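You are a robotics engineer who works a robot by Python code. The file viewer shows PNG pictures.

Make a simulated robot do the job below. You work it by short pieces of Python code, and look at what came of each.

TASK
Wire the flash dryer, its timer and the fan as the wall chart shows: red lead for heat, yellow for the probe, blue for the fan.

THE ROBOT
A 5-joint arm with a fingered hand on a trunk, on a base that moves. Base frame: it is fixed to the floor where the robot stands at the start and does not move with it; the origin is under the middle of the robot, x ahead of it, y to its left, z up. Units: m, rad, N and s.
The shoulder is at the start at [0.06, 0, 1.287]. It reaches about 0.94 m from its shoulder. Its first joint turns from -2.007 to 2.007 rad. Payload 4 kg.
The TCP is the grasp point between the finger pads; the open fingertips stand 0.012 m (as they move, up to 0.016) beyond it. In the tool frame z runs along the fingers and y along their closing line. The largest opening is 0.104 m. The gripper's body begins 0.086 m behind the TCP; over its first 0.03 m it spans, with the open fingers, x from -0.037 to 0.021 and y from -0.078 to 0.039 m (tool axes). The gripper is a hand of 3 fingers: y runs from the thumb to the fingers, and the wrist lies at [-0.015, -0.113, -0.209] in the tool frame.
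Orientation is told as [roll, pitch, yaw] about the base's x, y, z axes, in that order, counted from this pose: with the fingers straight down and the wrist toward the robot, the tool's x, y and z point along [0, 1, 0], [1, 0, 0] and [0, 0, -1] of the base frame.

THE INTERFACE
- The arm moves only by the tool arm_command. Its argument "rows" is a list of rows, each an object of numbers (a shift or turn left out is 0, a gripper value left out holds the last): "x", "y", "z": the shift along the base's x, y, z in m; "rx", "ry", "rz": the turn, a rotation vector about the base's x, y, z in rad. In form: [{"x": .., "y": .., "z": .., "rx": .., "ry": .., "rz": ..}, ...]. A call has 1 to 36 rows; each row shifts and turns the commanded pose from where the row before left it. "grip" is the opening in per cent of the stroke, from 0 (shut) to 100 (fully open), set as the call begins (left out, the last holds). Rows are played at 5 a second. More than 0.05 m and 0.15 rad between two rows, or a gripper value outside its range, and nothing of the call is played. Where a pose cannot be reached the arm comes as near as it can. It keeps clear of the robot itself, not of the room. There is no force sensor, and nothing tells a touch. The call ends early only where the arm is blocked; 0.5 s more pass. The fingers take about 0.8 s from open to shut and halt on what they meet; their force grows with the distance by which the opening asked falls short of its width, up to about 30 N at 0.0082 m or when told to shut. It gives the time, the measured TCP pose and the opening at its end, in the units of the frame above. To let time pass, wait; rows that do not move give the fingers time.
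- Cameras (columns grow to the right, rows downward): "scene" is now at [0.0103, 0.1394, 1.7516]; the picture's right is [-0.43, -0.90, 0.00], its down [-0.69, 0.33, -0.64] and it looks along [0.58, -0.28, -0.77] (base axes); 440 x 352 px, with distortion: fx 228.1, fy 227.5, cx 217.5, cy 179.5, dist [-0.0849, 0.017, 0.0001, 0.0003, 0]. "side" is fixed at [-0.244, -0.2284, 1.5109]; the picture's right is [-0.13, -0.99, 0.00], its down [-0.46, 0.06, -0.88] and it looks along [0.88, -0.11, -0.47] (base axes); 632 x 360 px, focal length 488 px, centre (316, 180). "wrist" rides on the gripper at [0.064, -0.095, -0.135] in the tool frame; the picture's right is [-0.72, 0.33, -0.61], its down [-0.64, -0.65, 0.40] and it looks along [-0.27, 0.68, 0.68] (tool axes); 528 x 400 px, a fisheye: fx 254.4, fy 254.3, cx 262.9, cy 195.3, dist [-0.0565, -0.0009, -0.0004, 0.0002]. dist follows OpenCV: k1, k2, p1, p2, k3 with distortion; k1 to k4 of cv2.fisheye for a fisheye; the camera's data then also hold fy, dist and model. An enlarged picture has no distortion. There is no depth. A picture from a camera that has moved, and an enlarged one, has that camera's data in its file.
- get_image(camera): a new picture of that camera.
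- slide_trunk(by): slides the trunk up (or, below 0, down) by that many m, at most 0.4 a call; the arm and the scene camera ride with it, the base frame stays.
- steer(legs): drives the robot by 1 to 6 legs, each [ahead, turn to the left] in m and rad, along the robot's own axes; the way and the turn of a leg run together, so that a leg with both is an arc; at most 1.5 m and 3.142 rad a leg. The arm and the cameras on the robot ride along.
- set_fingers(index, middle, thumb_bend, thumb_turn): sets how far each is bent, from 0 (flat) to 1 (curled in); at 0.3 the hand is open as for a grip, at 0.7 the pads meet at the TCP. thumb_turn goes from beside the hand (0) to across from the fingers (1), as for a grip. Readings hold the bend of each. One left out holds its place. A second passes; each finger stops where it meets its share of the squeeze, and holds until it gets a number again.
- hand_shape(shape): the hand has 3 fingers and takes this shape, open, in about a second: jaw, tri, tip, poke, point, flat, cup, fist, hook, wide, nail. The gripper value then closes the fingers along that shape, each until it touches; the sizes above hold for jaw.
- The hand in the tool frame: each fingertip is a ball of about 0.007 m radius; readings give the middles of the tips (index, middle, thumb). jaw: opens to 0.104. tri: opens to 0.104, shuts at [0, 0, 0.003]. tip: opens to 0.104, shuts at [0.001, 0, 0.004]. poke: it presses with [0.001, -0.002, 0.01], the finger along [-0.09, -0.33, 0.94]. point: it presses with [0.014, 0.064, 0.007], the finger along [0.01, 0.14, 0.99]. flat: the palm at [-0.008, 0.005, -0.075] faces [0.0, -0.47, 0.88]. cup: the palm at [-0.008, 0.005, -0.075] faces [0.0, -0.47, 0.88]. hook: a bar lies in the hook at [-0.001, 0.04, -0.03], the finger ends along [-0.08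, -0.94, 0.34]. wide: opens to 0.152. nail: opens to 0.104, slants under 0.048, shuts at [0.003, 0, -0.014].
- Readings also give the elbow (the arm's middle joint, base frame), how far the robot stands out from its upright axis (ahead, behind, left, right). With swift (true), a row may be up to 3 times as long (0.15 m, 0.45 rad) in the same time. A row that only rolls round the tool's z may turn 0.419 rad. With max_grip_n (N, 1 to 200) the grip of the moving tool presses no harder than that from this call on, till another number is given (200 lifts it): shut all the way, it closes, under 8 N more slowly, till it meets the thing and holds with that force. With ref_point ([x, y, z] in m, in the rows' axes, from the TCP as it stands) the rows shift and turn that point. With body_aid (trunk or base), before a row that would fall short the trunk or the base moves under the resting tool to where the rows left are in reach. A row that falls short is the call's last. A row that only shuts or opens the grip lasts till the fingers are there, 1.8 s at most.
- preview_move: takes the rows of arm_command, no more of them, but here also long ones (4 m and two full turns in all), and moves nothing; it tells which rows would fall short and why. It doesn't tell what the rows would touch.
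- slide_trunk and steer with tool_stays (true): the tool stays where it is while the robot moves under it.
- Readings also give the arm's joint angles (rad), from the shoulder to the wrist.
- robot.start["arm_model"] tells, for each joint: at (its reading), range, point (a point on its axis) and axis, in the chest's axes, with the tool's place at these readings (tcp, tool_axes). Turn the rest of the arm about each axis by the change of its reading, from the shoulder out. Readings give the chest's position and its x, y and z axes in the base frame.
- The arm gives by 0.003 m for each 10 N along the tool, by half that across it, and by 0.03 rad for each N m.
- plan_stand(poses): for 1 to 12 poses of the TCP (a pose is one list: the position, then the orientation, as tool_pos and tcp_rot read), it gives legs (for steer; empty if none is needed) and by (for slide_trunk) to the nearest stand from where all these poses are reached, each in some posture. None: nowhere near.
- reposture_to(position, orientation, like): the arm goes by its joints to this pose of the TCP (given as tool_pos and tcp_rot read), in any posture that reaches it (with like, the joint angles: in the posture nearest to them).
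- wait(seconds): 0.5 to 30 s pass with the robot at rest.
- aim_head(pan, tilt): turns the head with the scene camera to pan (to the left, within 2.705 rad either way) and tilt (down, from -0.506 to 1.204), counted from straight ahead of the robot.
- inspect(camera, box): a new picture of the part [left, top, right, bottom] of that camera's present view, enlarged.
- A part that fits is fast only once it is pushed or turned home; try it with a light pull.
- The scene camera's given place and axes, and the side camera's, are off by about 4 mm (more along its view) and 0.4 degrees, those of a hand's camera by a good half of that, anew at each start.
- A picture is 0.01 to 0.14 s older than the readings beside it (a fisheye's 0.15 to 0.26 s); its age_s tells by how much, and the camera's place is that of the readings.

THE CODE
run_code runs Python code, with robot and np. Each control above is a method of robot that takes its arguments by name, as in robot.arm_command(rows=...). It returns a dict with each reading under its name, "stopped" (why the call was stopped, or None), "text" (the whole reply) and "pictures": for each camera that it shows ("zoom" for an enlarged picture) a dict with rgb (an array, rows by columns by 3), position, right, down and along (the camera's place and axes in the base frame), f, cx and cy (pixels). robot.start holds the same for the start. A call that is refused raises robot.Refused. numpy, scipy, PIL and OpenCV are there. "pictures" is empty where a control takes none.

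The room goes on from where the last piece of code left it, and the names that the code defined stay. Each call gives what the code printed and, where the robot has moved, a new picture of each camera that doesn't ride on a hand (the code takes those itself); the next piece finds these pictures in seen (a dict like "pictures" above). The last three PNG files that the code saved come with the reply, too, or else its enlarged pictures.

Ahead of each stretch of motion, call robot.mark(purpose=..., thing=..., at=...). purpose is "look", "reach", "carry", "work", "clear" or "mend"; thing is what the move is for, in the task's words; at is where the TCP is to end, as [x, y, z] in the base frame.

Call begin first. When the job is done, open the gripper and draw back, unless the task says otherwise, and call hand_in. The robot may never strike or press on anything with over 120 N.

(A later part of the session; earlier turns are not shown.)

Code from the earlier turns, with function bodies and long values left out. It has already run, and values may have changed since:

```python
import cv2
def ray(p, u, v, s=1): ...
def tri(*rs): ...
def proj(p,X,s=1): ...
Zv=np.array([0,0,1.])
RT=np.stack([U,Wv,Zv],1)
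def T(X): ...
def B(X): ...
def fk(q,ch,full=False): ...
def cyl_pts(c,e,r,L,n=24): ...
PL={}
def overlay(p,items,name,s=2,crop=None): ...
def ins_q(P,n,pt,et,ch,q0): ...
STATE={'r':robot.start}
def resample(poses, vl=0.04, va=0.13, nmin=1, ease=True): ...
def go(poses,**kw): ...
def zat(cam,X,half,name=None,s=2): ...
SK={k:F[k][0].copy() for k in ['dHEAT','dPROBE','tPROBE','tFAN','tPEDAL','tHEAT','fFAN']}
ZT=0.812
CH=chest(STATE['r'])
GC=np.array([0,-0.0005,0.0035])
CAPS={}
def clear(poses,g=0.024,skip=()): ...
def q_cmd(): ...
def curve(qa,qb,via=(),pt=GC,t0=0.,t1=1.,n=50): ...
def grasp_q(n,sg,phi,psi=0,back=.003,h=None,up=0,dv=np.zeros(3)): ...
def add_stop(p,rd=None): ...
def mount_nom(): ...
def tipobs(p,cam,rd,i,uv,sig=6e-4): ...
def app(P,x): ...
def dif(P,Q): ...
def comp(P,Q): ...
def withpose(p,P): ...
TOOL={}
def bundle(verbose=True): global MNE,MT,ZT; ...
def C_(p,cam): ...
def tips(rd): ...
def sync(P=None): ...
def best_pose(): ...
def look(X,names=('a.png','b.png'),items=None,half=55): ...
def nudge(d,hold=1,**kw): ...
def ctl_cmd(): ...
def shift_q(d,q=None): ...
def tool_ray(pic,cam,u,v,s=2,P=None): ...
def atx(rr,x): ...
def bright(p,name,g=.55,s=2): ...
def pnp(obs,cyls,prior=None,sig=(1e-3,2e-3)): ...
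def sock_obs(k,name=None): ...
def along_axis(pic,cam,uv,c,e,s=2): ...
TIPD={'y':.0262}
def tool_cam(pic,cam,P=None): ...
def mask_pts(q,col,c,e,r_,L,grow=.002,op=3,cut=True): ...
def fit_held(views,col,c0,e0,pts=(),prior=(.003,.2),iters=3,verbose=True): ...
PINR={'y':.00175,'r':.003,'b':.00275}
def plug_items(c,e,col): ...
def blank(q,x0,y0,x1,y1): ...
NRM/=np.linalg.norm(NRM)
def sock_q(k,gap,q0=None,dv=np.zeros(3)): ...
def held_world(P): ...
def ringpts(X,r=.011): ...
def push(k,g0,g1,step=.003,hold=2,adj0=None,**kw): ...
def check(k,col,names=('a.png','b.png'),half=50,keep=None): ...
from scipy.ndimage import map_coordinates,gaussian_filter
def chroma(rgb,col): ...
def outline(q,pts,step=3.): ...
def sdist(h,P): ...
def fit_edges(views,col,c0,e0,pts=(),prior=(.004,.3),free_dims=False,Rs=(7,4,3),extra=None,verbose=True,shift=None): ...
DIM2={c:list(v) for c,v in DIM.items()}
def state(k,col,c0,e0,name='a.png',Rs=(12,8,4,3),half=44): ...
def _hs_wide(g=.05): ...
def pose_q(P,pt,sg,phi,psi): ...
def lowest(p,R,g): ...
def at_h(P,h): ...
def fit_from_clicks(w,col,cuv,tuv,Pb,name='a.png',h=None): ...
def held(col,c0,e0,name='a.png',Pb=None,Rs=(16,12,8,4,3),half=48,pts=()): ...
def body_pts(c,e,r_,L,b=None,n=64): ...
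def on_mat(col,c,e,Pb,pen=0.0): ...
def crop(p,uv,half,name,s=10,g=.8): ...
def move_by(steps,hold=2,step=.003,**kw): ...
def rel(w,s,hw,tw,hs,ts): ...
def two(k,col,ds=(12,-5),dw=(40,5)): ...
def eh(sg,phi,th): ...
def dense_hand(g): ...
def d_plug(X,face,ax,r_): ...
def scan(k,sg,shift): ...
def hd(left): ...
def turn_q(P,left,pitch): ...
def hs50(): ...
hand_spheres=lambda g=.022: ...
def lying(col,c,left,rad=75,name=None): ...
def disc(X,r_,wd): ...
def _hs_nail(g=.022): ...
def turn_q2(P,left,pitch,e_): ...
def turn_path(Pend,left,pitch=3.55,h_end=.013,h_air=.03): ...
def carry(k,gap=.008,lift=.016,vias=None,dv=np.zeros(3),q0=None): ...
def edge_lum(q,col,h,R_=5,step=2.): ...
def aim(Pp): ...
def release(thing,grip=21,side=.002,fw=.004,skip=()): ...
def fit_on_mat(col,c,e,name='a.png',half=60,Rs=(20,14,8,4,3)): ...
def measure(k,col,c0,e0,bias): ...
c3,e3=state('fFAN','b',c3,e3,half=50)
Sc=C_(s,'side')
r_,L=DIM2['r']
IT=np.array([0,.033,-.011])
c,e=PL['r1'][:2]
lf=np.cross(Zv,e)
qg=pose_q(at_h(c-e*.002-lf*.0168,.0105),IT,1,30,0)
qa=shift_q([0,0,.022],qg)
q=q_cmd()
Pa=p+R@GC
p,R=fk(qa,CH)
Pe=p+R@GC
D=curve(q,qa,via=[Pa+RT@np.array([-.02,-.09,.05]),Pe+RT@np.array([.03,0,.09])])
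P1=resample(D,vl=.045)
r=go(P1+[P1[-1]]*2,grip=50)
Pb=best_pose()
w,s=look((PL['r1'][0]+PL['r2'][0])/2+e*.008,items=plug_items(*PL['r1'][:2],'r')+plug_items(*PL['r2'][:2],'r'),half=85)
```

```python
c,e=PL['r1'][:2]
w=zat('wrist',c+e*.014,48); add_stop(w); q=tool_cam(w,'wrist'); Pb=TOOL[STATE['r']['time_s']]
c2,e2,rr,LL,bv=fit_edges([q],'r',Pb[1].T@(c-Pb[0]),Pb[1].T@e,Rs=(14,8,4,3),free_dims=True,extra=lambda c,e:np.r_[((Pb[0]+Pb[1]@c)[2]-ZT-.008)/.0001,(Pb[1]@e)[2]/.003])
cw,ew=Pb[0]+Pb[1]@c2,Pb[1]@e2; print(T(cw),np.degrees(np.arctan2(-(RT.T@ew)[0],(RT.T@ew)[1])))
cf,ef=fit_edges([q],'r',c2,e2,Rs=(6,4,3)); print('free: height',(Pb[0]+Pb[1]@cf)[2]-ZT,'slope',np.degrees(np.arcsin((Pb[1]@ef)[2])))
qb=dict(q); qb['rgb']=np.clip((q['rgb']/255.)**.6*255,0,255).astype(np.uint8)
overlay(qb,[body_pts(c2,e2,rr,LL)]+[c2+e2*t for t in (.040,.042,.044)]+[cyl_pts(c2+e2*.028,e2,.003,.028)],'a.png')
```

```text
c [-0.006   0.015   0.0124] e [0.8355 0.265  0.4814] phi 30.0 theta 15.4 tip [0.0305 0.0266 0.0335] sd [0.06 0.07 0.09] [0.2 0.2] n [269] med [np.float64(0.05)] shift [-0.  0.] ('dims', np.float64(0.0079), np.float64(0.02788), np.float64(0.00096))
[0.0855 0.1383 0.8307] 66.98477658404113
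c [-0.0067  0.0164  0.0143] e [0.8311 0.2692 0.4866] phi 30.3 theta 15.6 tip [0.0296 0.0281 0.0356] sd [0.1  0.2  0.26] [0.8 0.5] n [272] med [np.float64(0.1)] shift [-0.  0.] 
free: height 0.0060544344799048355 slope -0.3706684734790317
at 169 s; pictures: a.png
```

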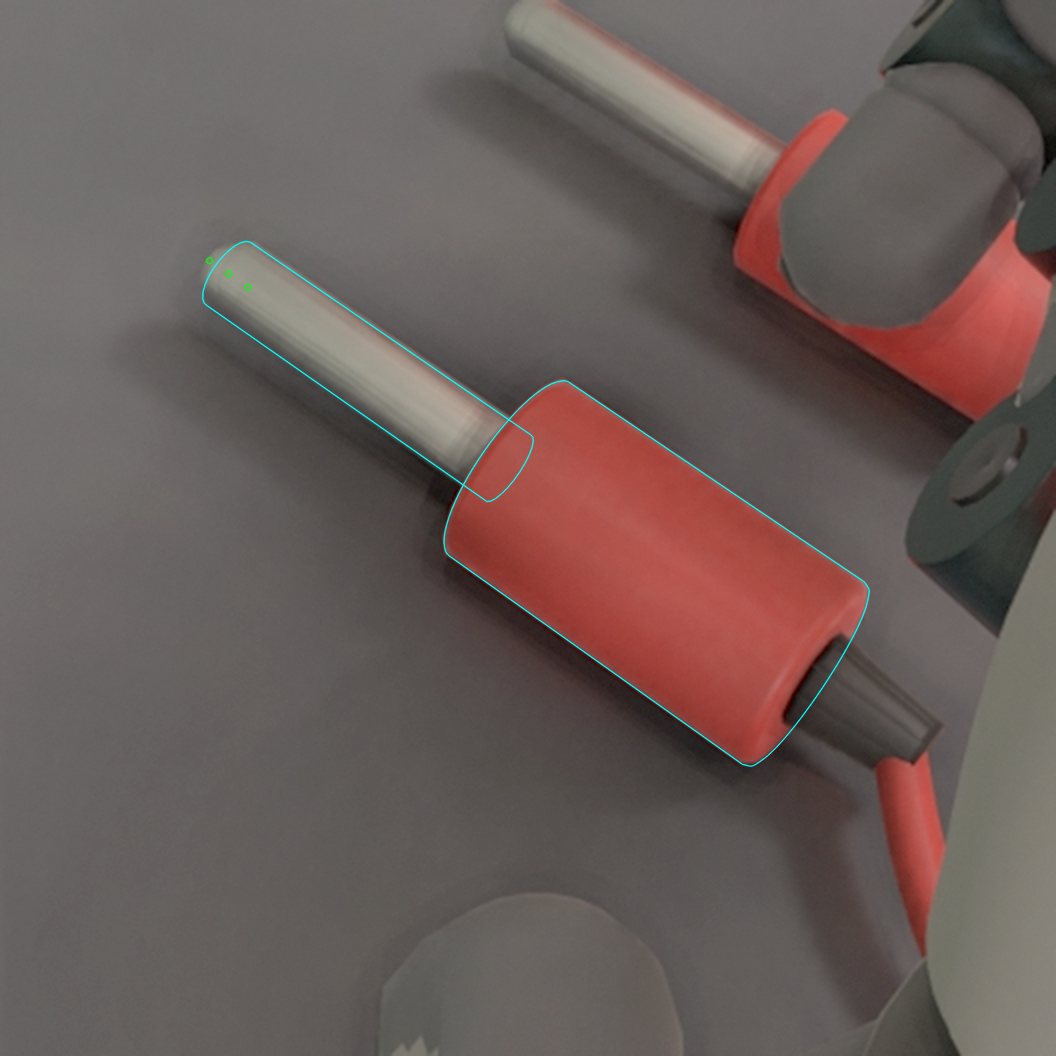

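```python
DIM2['r']=[.0079,.02788]; TIPD['r']=.0439; PINR['r']=.0032
d=RT.T@(lf*.0014+e*.0005)
q=q_cmd(); P=[fk(shift_q(d+np.array([0,0,-h_]),q),CH) for h_ in (.008,.016,.0205,.0215)]
r=go(P); print([round((t[2]-ZT)*1e3,1) for t in tips(r)])
q=q_cmd(); P=[fk(shift_q([0,0,-h_],q),CH) for h_ in (0,.0015,.003,.0045,.0055,.0055)]
r=go(P,grip=26); print([round((t[2]-ZT)*1e3,1) for t in tips(r)])
Pb=best_pose(); TOOL[r['time_s']]=Pb
cw,ew,c2,e2=fit_on_mat('r',at_h(Pb[0]+Pb[1]@(GC+np.array([0,.006,0]))+e*.004,.008),hd(73),Rs=(28,20,14,8,4,3),half=62)
s=zat('side',cw,53,'b.png')
```

```text
{'stopped': None, 'time_s': 170.1, 'gripper_width': 0.0516, 'bend': [0.56, 0.93, 0.38, 1.0], 'joint angles': [0.833, 0.803, 0.0, 2.082, 0.0, -0.548, 0.77]}
tips [[0.0004, 0.0331, -0.0118], [-0.0092, -0.0036, -0.0466], [0.0009, -0.0344, -0.0116]]
tcp(u,w,z) [0.084  0.1201 0.825 ] off cmd mm [-0.2466 -0.7217  0.7803] mrad [-2.7892  1.7837 -4.3925]
[np.float64(12.6), np.float64(38.0), np.float64(12.8)]
{'stopped': None, 'time_s': 172.2, 'gripper_width': 0.0278, 'bend': [0.71, 0.93, 0.5, 1.0], 'joint angles': [0.831, 0.82, 0.0, 2.072, 0.0, -0.557, 0.77]}
tips [[0.0019, 0.021, -0.0141], [-0.0092, -0.0036, -0.0466], [0.0021, -0.0208, -0.0149]]
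tcp(u,w,z) [0.0832 0.1201 0.8194] off cmd mm [-1.0052 -0.6545  0.6803] mrad [-2.7928  1.7781 -0.3899]
[np.float64(9.7), np.float64(32.4), np.float64(10.7)]
c [ 0.0028  0.0007 -0.0124] e [ 0.8646 -0.0176  0.5021] phi 30.1 theta -1.0 tip [ 0.0408 -0.      0.0097] sd [0.26 0.27 0.34] [0.3 0.4] n [111] med [np.float64(0.1)] shift [-0.  0.] 
[0.0874 0.122  0.8306] left of w 83.5 centre ahead of pinch mm 1.9 left of pinch -2.4 pinch height 10.7 ray shift 1.1
at 172 s; pictures: scene, side, a.png, b.png
```

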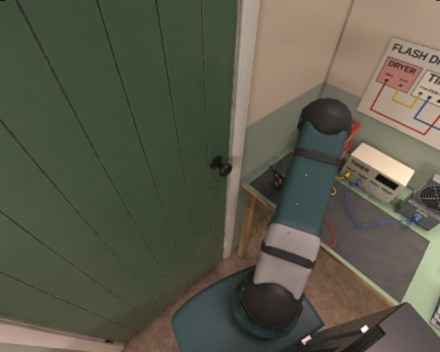

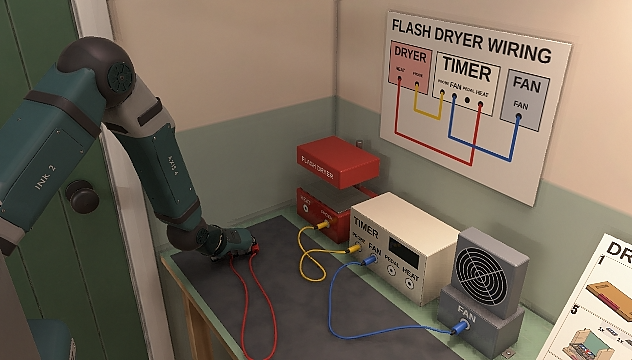

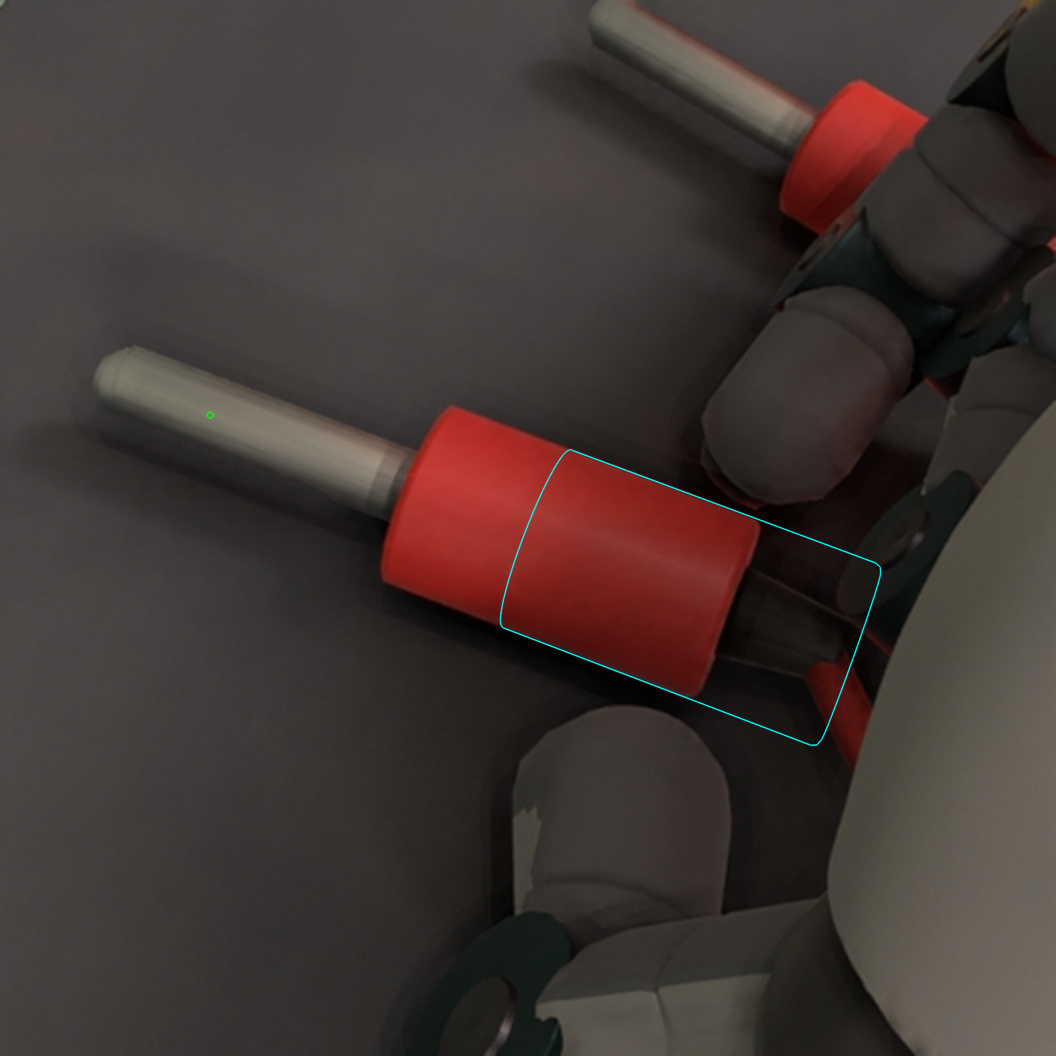

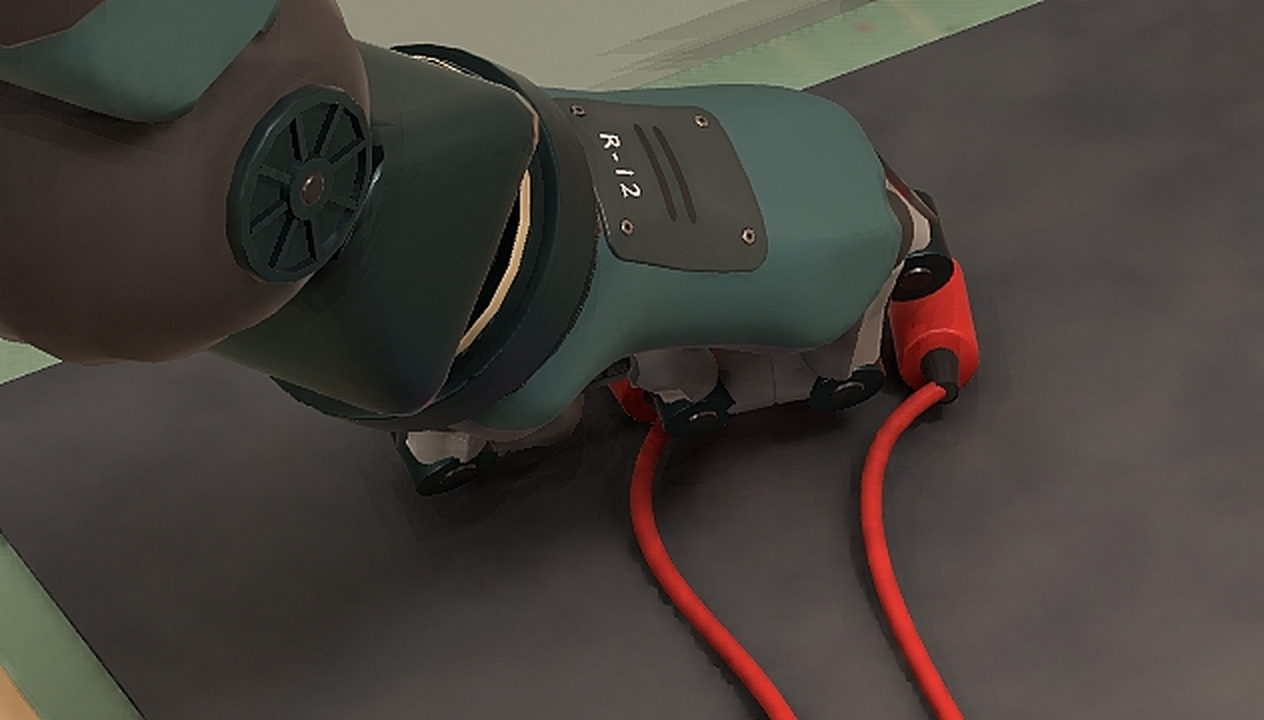

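```python
cw,ew,c2,e2=fit_on_mat('r',cw+ew*.010,ew,Rs=(14,8,4,3),half=62)
```

```text
c [ 0.0118  0.0007 -0.0069] e [ 0.8658 -0.0177  0.5   ] phi 30.0 theta -1.0 tip [ 0.0499 -0.0001  0.0151] sd [0.08 0.16 0.21] [0.2 0.2] n [256] med [np.float64(0.14)] shift [-0. -0.] 
[0.0768 0.1232 0.8306] left of w 83.5 centre ahead of pinch mm 12.5 left of pinch -2.4 pinch height 10.7 ray shift 0.8
at 172 s; pictures: a.png
```

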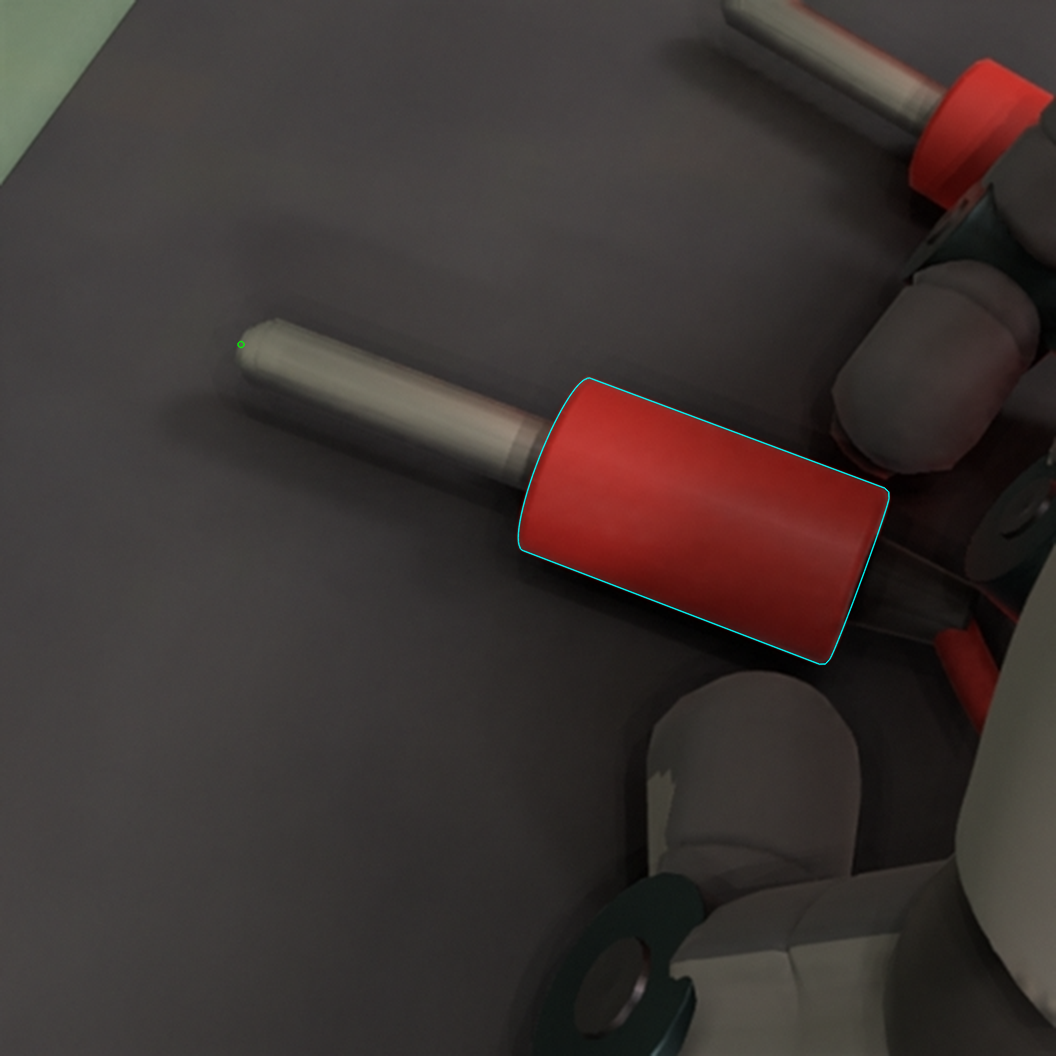

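```python
eb=RT.T@ew; q=q_cmd(); P=[fk(shift_q(eb*a+np.array([0,0,-h_]),q),CH) for a,h_ in ((.004,0),(.008,.001),(.0085,.0019))]
r=go(P); print([round((t[2]-ZT)*1e3,1) for t in tips(r)])
r=go([P[-1]]*2,grip=0,max_grip_n=6)
Pb=best_pose(); TOOL[r['time_s']]=Pb; print([round((t[2]-ZT)*1e3,1) for t in tips(r)])
cw,ew,c2,e2=fit_on_mat('r',cw+np.cross(Zv,ew)*.004,ew,Rs=(20,14,8,4,3),half=58)
```

```text
{'stopped': None, 'time_s': 173.1, 'gripper_width': 0.0278, 'bend': [0.71, 0.93, 0.5, 1.0], 'joint angles': [0.82, 0.834, 0.0, 2.051, 0.0, -0.55, 0.771]}
tips [[0.0019, 0.021, -0.0141], [-0.0093, -0.0035, -0.0488], [0.0021, -0.0208, -0.0149]]
tcp(u,w,z) [0.0749 0.1216 0.816 ] off cmd mm [-0.816  -0.0522 -0.8415] mrad [-2.5714  3.7307 -6.2407]
[np.float64(6.3), np.float64(30.8), np.float64(7.3)]
{'stopped': None, 'time_s': 174.9, 'gripper_width': 0.0105, 'bend': [0.74, 0.97, 0.5, 1.0], 'joint angles': [0.82, 0.834, 0.0, 2.053, 0.0, -0.55, 0.771]}
tips [[0.003, 0.0125, -0.0125], [-0.0087, -0.0039, -0.0529], [0.0031, -0.0144, -0.0153]]
tcp(u,w,z) [0.0748 0.1211 0.8157] off cmd mm [-0.9647 -0.5399 -1.1415] mrad [-2.5751  3.7282 -4.2407]
[np.float64(6.2), np.float64(35.3), np.float64(8.8)]
c [ 0.0069 -0.0026 -0.016 ] e [0.8661 0.0286 0.4991] phi 30.0 theta 1.6 tip [ 0.0449 -0.0013  0.0059] sd [0.12 0.21 0.26] [0.2 0.2] n [242] med [np.float64(0.38)] shift [-0. -0.] 
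[0.0764 0.1211 0.8306] left of w 81.4 centre ahead of pinch mm 3.9 left of pinch -0.7 pinch height 8.0 ray shift 4.1
at 175 s; pictures: scene, side, a.png
```

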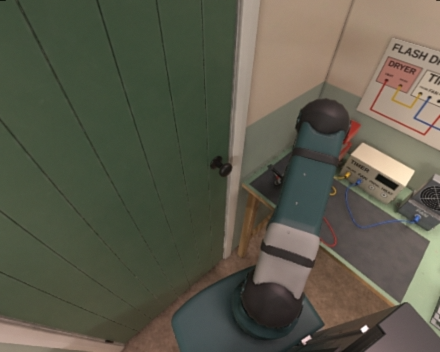

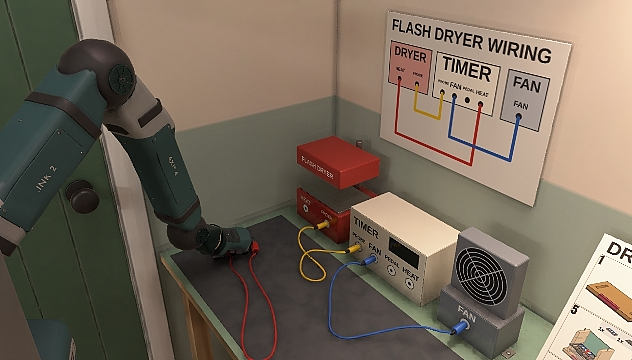

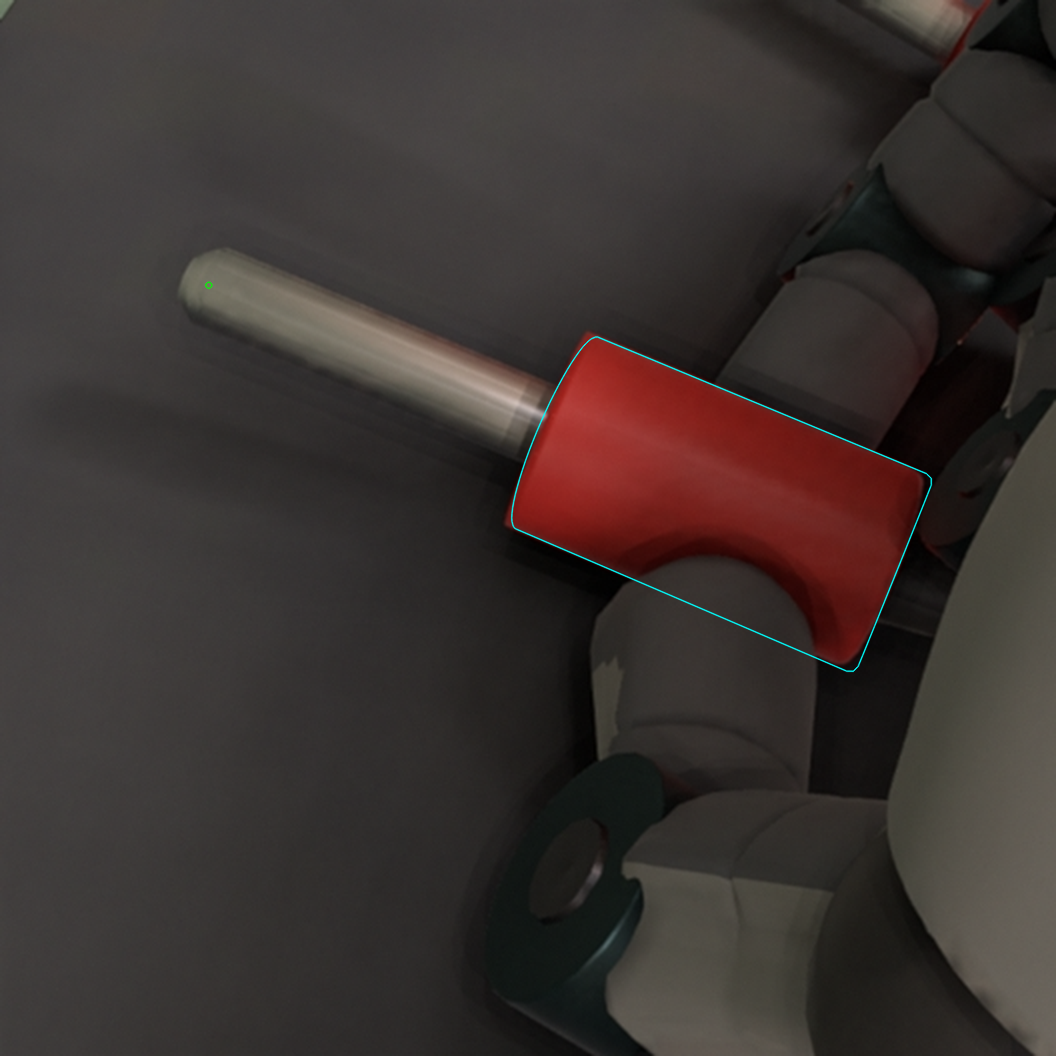

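```python
def pin_pts(c,e,col,n=48):
    rp=PINR[col]; ring=lambda t,rr: cyl_pts(c+e*t,e,rr,0,n)[:n]; Lp=TIPD[col]
    return np.vstack([ring(Lp,rp*.55),ring(Lp-.0019,rp),ring(DIM2[col][1]/2,rp)])
def lum_edges(q,h,R_,keep,step=2.):
    Y=gaussian_filter(cv2.cvtColor(q['rgb'],cv2.COLOR_RGB2GRAY).astype(float),.5); out=[]
    hh=np.vstack([h,h[:1]]); sl=np.r_[0,np.cumsum(np.linalg.norm(np.diff(hh,axis=0),axis=1))]
    f=lambda t: np.array([np.interp(t%sl[-1],sl,hh[:,0]),np.interp(t%sl[-1],sl,hh[:,1])]); ks=np.arange(-R_-3,R_+3.01,.25)
    for t in np.arange(0,sl[-1],step):
        p=f(t)
        if not keep(p): continue
        d=f(t+1.5)-f(t-1.5); d/=np.linalg.norm(d); n=np.array([d[1],-d[0]]); S=p+np.outer(ks,n)
        y=map_coordinates(Y,[S[:,1]-.5,S[:,0]-.5],order=3,mode='nearest'); g=np.gradient(y); i=np.argmax(np.abs(g)*(np.abs(ks)<=R_))
        if abs(y[i+6]-y[i-6])<8: continue
        ww=np.maximum(g[i-5:i+6]*np.sign(g[i])-.3*abs(g[i]),0); out.append(p+n*(ks[i-5:i+6]@ww/ww.sum()))
    return np.array(out)
w=zat('wrist',cw+ew*.015,50); q=tool_cam(w,'wrist')
cf,ef=fit_edges([q],'r',c2,e2,Rs=(14,8,6,4,3,3))
print('height',(Pb[0]+Pb[1]@cf)[2]-ZT,'slope',np.degrees(np.arcsin((Pb[1]@ef)[2])))
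mid=np.mean(np.array(STATE['r']['fingertips'])[[0,2]],0); d=cf-mid; print('ahead',d@ef,'axis off the tips',(d-ef*(d@ef))*1e3)
qb=dict(q); qb['rgb']=np.clip((q['rgb']/255.)**.6*255,0,255).astype(np.uint8)
overlay(qb,[body_pts(cf,ef,*DIM2['r']),pin_pts(cf,ef,'r')],'a.png')
s=zat('side',cw,53,'b.png'); z=zat('scene',cw,36,'c.png')
```

```text
c [ 0.0074 -0.0022 -0.0152] e [ 0.9143 -0.0529  0.4015] phi 23.7 theta -3.0 tip [ 0.0475 -0.0045  0.0024] sd [0.08 0.1  0.11] [0.4 0.3] n [285] med [np.float64(0.13)] shift [ 0. -0.] 
height 0.010817027227061349 slope 6.468264605540922
ahead 0.003473770243274091 axis off the tips [ 1.1319 -1.0672 -2.7184]
at 175 s; pictures: a.png, b.png, c.png
```

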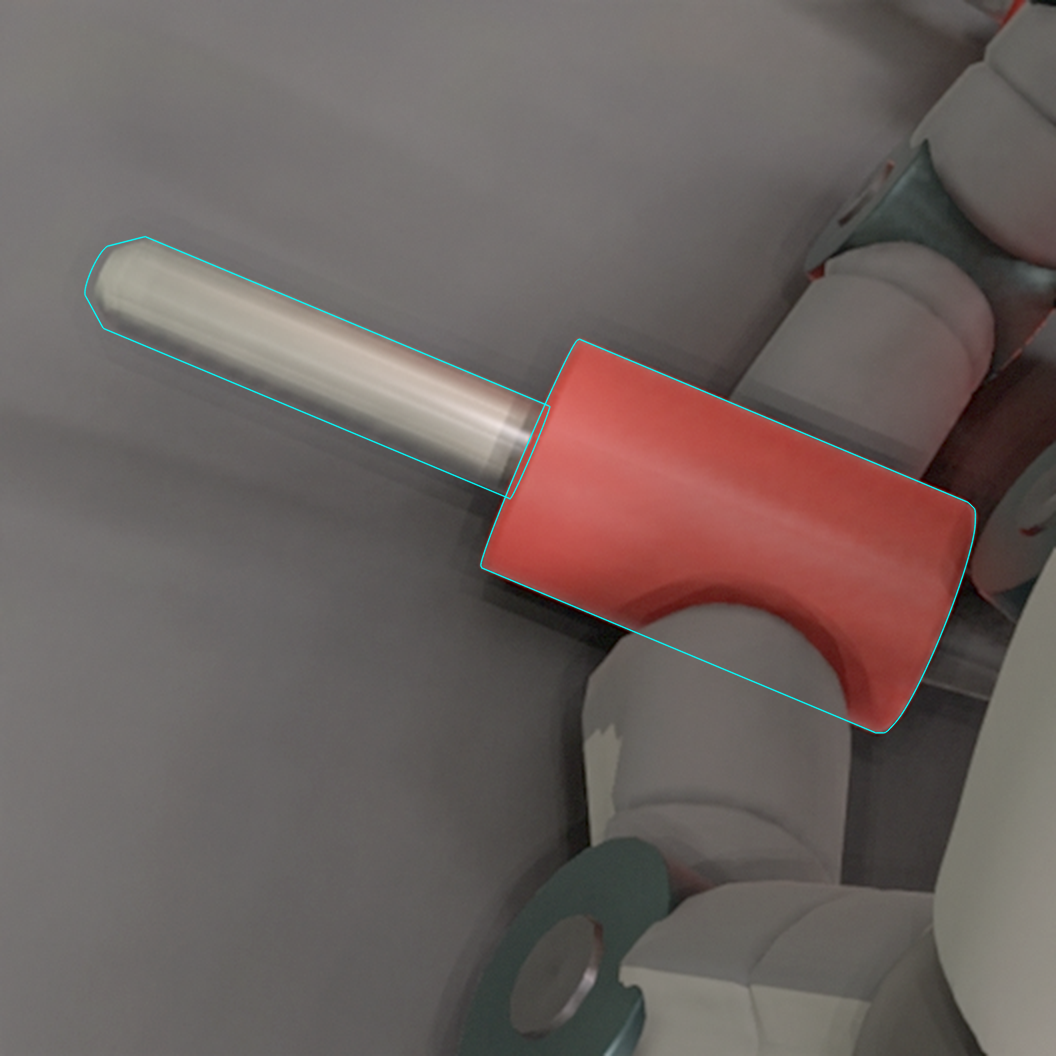

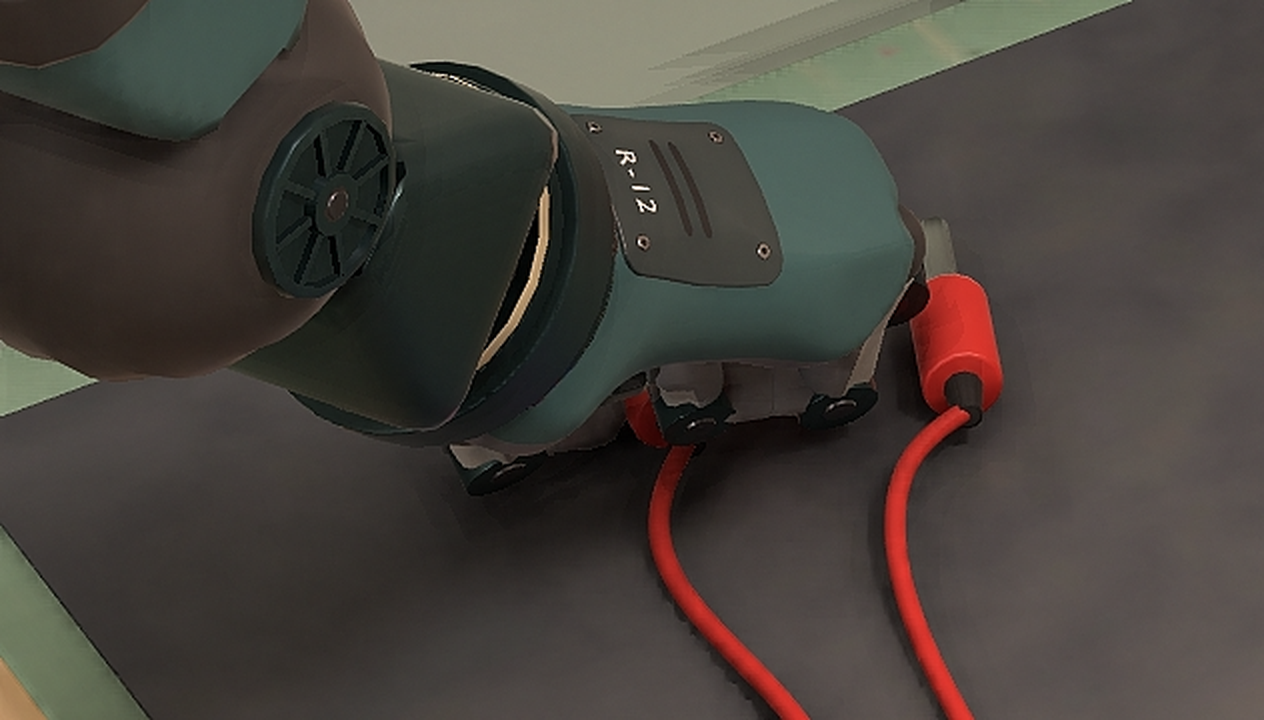

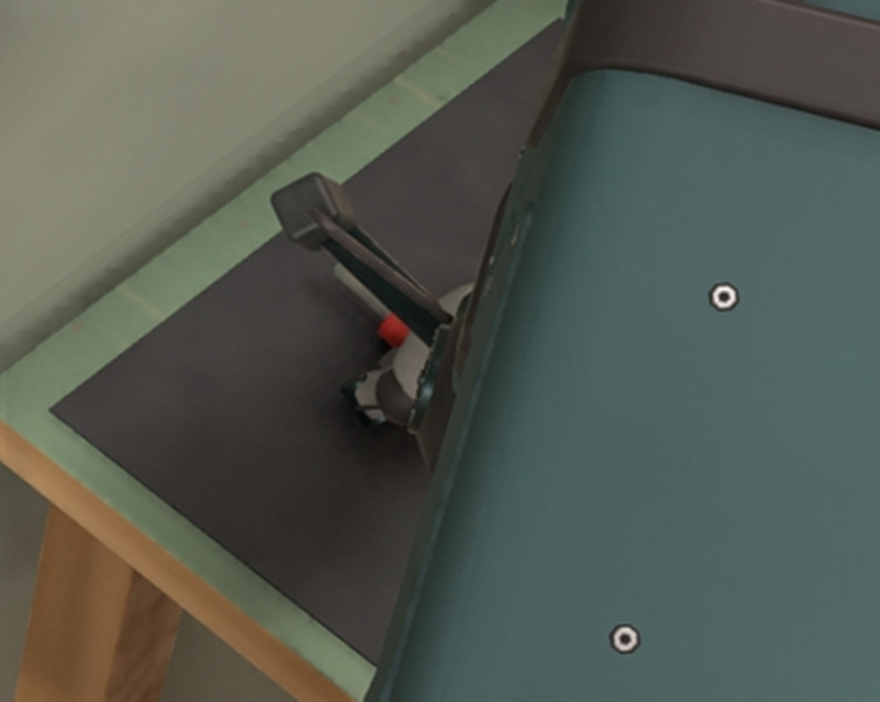

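```python
r=go([fk(q_cmd(),CH)]*5,grip=0,max_grip_n=30)
PINR['r']=.003; TIPD['r']=.0434
def fit_held(col,c0,e0,name='a.png',half=52,Rs=(20,14,8,6,4,3,3)):
    r=STATE['r']; Pb=TOOL.get(r['time_s']) or best_pose(); TOOL[r['time_s']]=Pb
    w=zat('wrist',Pb[0]+Pb[1]@(c0+e0*.014),half); add_stop(w); q=tool_cam(w,'wrist')
    cf,ef=fit_edges([q],col,c0,e0,Rs=Rs)
    mid=np.mean(np.array(r['fingertips'])[[0,2]],0); d=cf-mid
    print('height',round((Pb[0]+Pb[1]@cf)[2]-ZT,4),'slope',np.degrees(np.arcsin((Pb[1]@ef)[2])).round(1),'ahead',round(d@ef,4),'axis off the tips',((d-ef*(d@ef))*1e3).round(1))
    qb=dict(q); qb['rgb']=np.clip((q['rgb']/255.)**.65*255,0,255).astype(np.uint8)
    overlay(qb,[body_pts(cf,ef,*DIM2[col]),pin_pts(cf,ef,col)],name); return cf,ef,w
cH,eH,w=fit_held('r',cf,ef)
```

```text
{'stopped': None, 'time_s': 176.1, 'gripper_width': 0.0096, 'bend': [0.74, 1.0, 0.5, 1.0], 'joint angles': [0.82, 0.834, 0.0, 2.051, 0.0, -0.55, 0.771]}
tips [[0.0035, 0.0109, -0.0146], [-0.0087, -0.0019, -0.0573], [0.0026, -0.0141, -0.0165]]
tcp(u,w,z) [0.0748 0.1219 0.8158] off cmd mm [-0.8975  0.2187 -1.0415] mrad [-2.5751  3.7282 -4.2407]
c [ 0.0074 -0.002  -0.0153] e [ 0.9114 -0.0676  0.406 ] phi 24.0 theta -3.9 tip [ 0.0469 -0.005   0.0024] sd [0.08 0.1  0.12] [0.4 0.3] n [269] med [np.float64(0.12)] shift [ 0. -0.] 
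height 0.0107 slope 6.2 ahead 0.0041 axis off the tips [ 0.6 -0.1 -1.4]
at 176 s; pictures: scene, side, a.png
```

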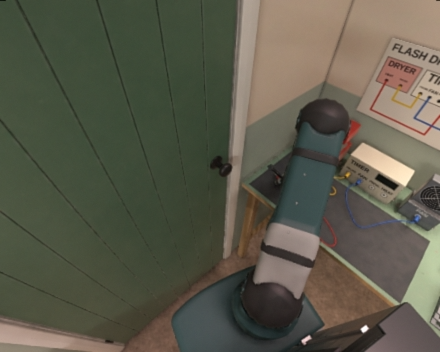

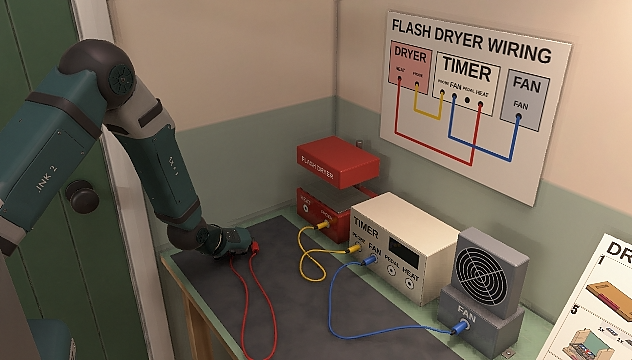

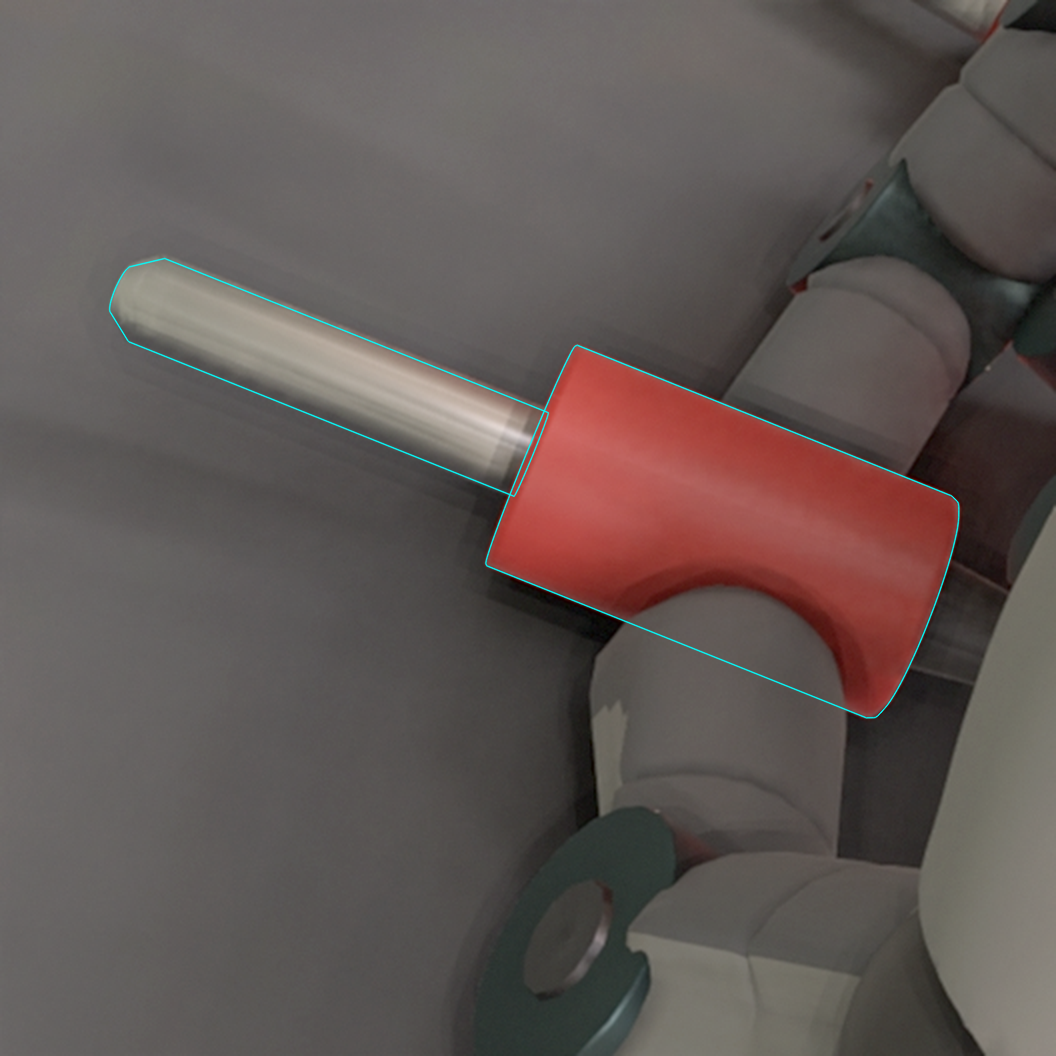

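```python
tipH=cH+eH*TIPD['r']; q0=np.array([1.43,1.03,1.25,.5,1.7])
P3=carry('tHEAT',gap=.007,q0=q0,vias=lambda Pa,Pe:[Pa+Zv*.11,B([.20,.25,.96]),B([.43,.21,.95])])
print([T(p+R@GC).round(3).tolist() for p,R in P3[::2]])
clear(P3[2:],.014,skip=('r1',)); clear([fk(sock_q('tHEAT',-.029,q0),CH)],.014,skip=('r1',))
print('pin w',max(T(p+R@tipH)[1] for p,R in P3[:-3]))
robot.mark(purpose='carry',thing='red lead to timer HEAT',at=list(map(float,P3[-1][0])))
r=go(P3+[P3[-1]]*3)
w,s=two('tHEAT','r',ds=(15,-8))
c3,e3,Pp=measure('tHEAT','r',cH,eH,0)
```

```text
19 [1.43 0.96 1.39 0.5  1.73]
[[0.081, 0.12, 0.839], [0.083, 0.122, 0.868], [0.121, 0.15, 0.92], [0.174, 0.178, 0.938], [0.234, 0.201, 0.943], [0.297, 0.22, 0.939], [0.363, 0.237, 0.924], [0.422, 0.263, 0.887], [0.433, 0.285, 0.858], [0.433, 0.295, 0.858]]
clearance mm (row, part): {'mat': (np.float64(12.0), 16, 2)}
clearance mm (row, part): {'timer': (np.float64(9.0), 0, 1), 'fanb': (np.float64(24.9), 0, 5), 'mat': (np.float64(11.9), 0, 2)}
pin w 0.32619014211234004
{'stopped': None, 'time_s': 180.6, 'gripper_width': 0.009, 'bend': [0.74, 1.0, 0.5, 1.0], 'joint angles': [1.435, 0.958, 0.0, 1.391, 0.0, 0.503, 1.731]}
tips [[0.0041, 0.0109, -0.0128], [-0.0094, -0.002, -0.0596], [0.0039, -0.0137, -0.0154]]
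tcp(u,w,z) [0.4253 0.2988 0.845 ] off cmd mm [-0.2042 -0.6043 -0.7606] mrad [-0.5516 -1.2029 -5.5045]
tip - socket mm [ 0.5824 -7.3913 -0.5458] dir [-0.0011  1.     -0.0005]
hole side [408.033  143.0081] wrist [-19.6812 119.4207]
a.png origin 348 106 scale 12
b.png origin 0 44 scale 6
c [ 0.0075 -0.0017 -0.0146] e [ 0.9184 -0.0758  0.3883] phi 22.9 theta -4.3 tip [ 0.0473 -0.005   0.0023] sd [0.09 0.12 0.13] [0.4 0.3] n [258] med [np.float64(0.11)] shift [-0.  0.] 
tHEAT r 10.98 res 0.066 shift [-0.3  0.  -0.6]
pnp off cmd [ 0.62 -0.22 -0.5 ]
fit: dir [ 0.01 -0.    0.02] tip-sock [ 1.  -6.9 -0.3]
kept: dir [ 0.005  0.    -0.   ] tip-sock [ 0.9 -7.3 -0.5]
at 181 s; pictures: scene, side, a.png, b.png, c.png
```

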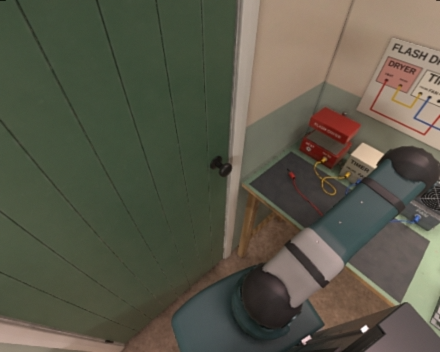

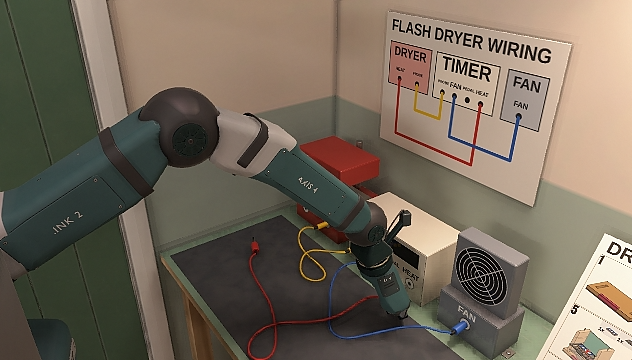

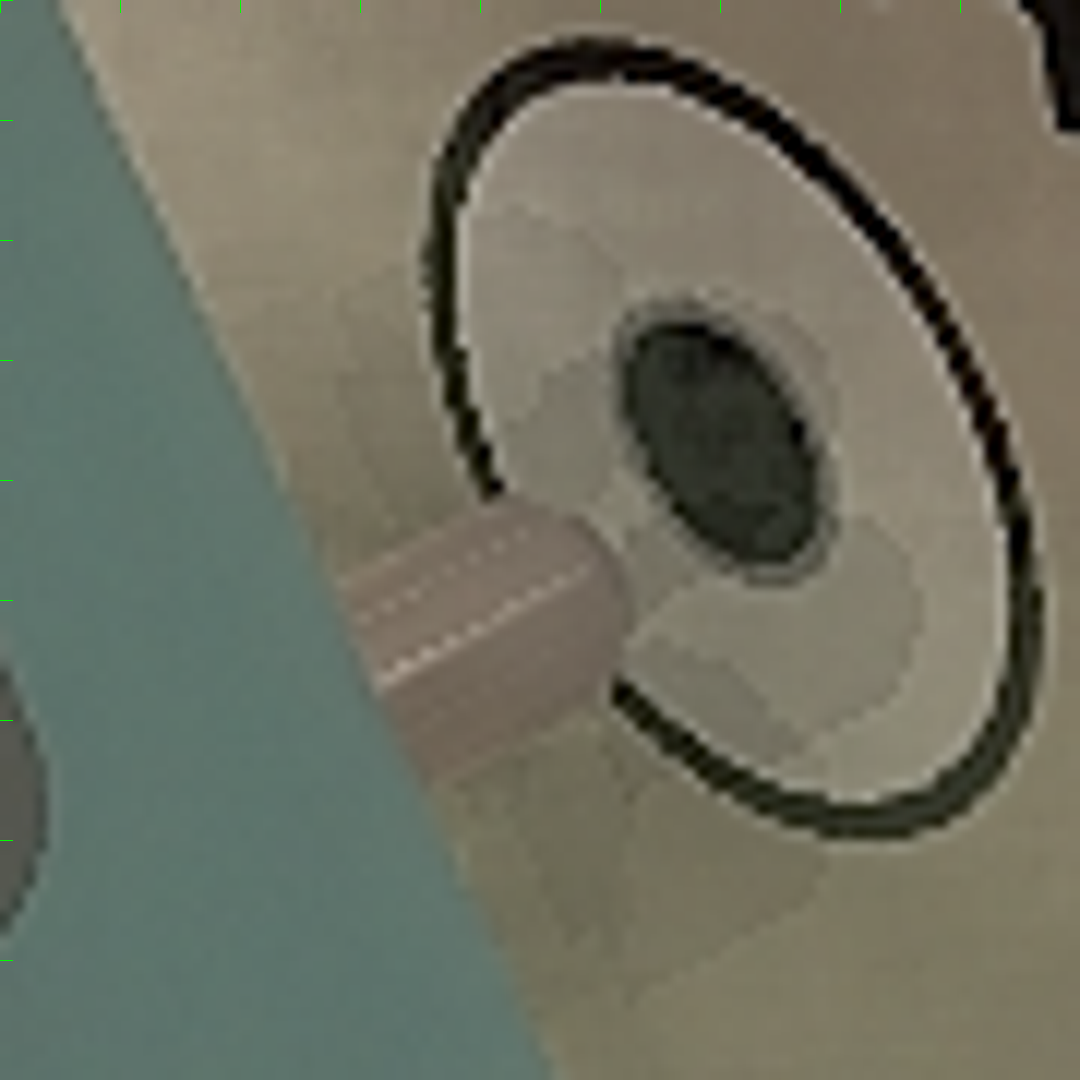

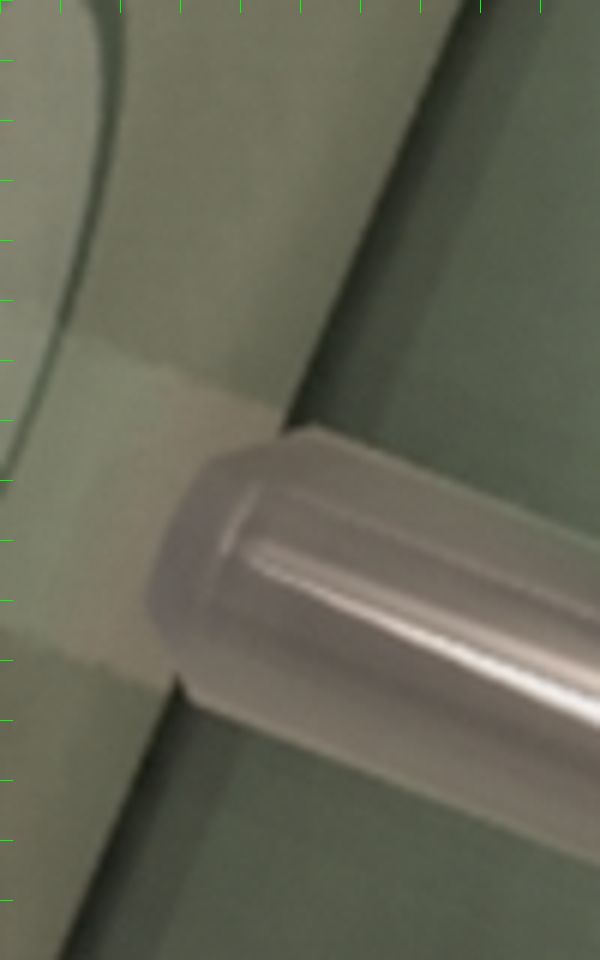

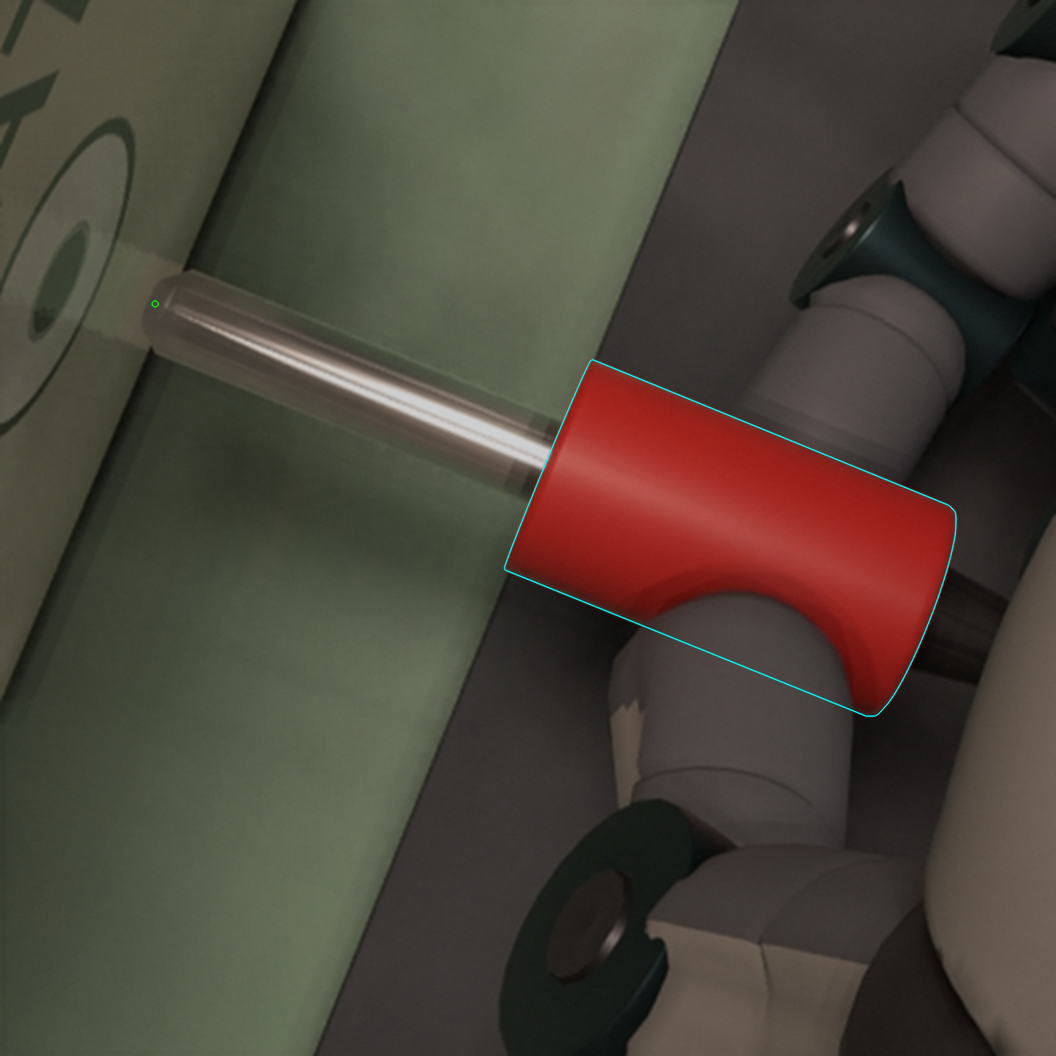

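```python
pw,_,uv=sock_obs('tHEAT'); Sc=C_(s,'side'); Wc=C_(w,'wrist')
h,e1=tri(ray(C_(pw,'wrist'),*uv),ray(Sc,348+722/12,106+445/12)); t,e2_=tri(ray(Wc,185/6,44+545/6),ray(Sc,348+575/12,106+583/12))
print('tip-hole',(RT.T@(t-h)*1e3).round(2),np.round(np.array(e1)*1e3,2),np.round(np.array(e2_)*1e3,2),'hole-SK',(RT.T@(h-SK['tHEAT'])*1e3).round(2))
Pb=TOOL[STATE['r']['time_s']]; print('tip in tool',Pb[1].T@(t-Pb[0]),'fit',c3+e3*TIPD['r'])
# direction of the pin in the side picture, against the panel normal
for dz in (-.04,0,.04):
    n=NRM+Zv*dz; a=proj(Sc,t); b=proj(Sc,t-n*.01); print(dz,np.degrees(np.arctan2(b[1]-a[1],a[0]-b[0])).round(1))
crop(s,proj(Sc,t-NRM*.003),22,'a.png',24)
```

```text
tHEAT r 10.98 res 0.068 shift [-0.3 -0.  -0.6]
tip-hole [ 0.86 -6.62 -1.19] [0.03 0.03] [0.07 0.07] hole-SK [-0.3  -0.01 -0.43]
tip in tool [ 0.0473 -0.0044  0.0035] fit [ 0.0473 -0.005   0.0023]
-0.04 26.5
0 28.4
0.04 30.2
a.png origin 367 135 scale 24
at 181 s; pictures: a.png
```

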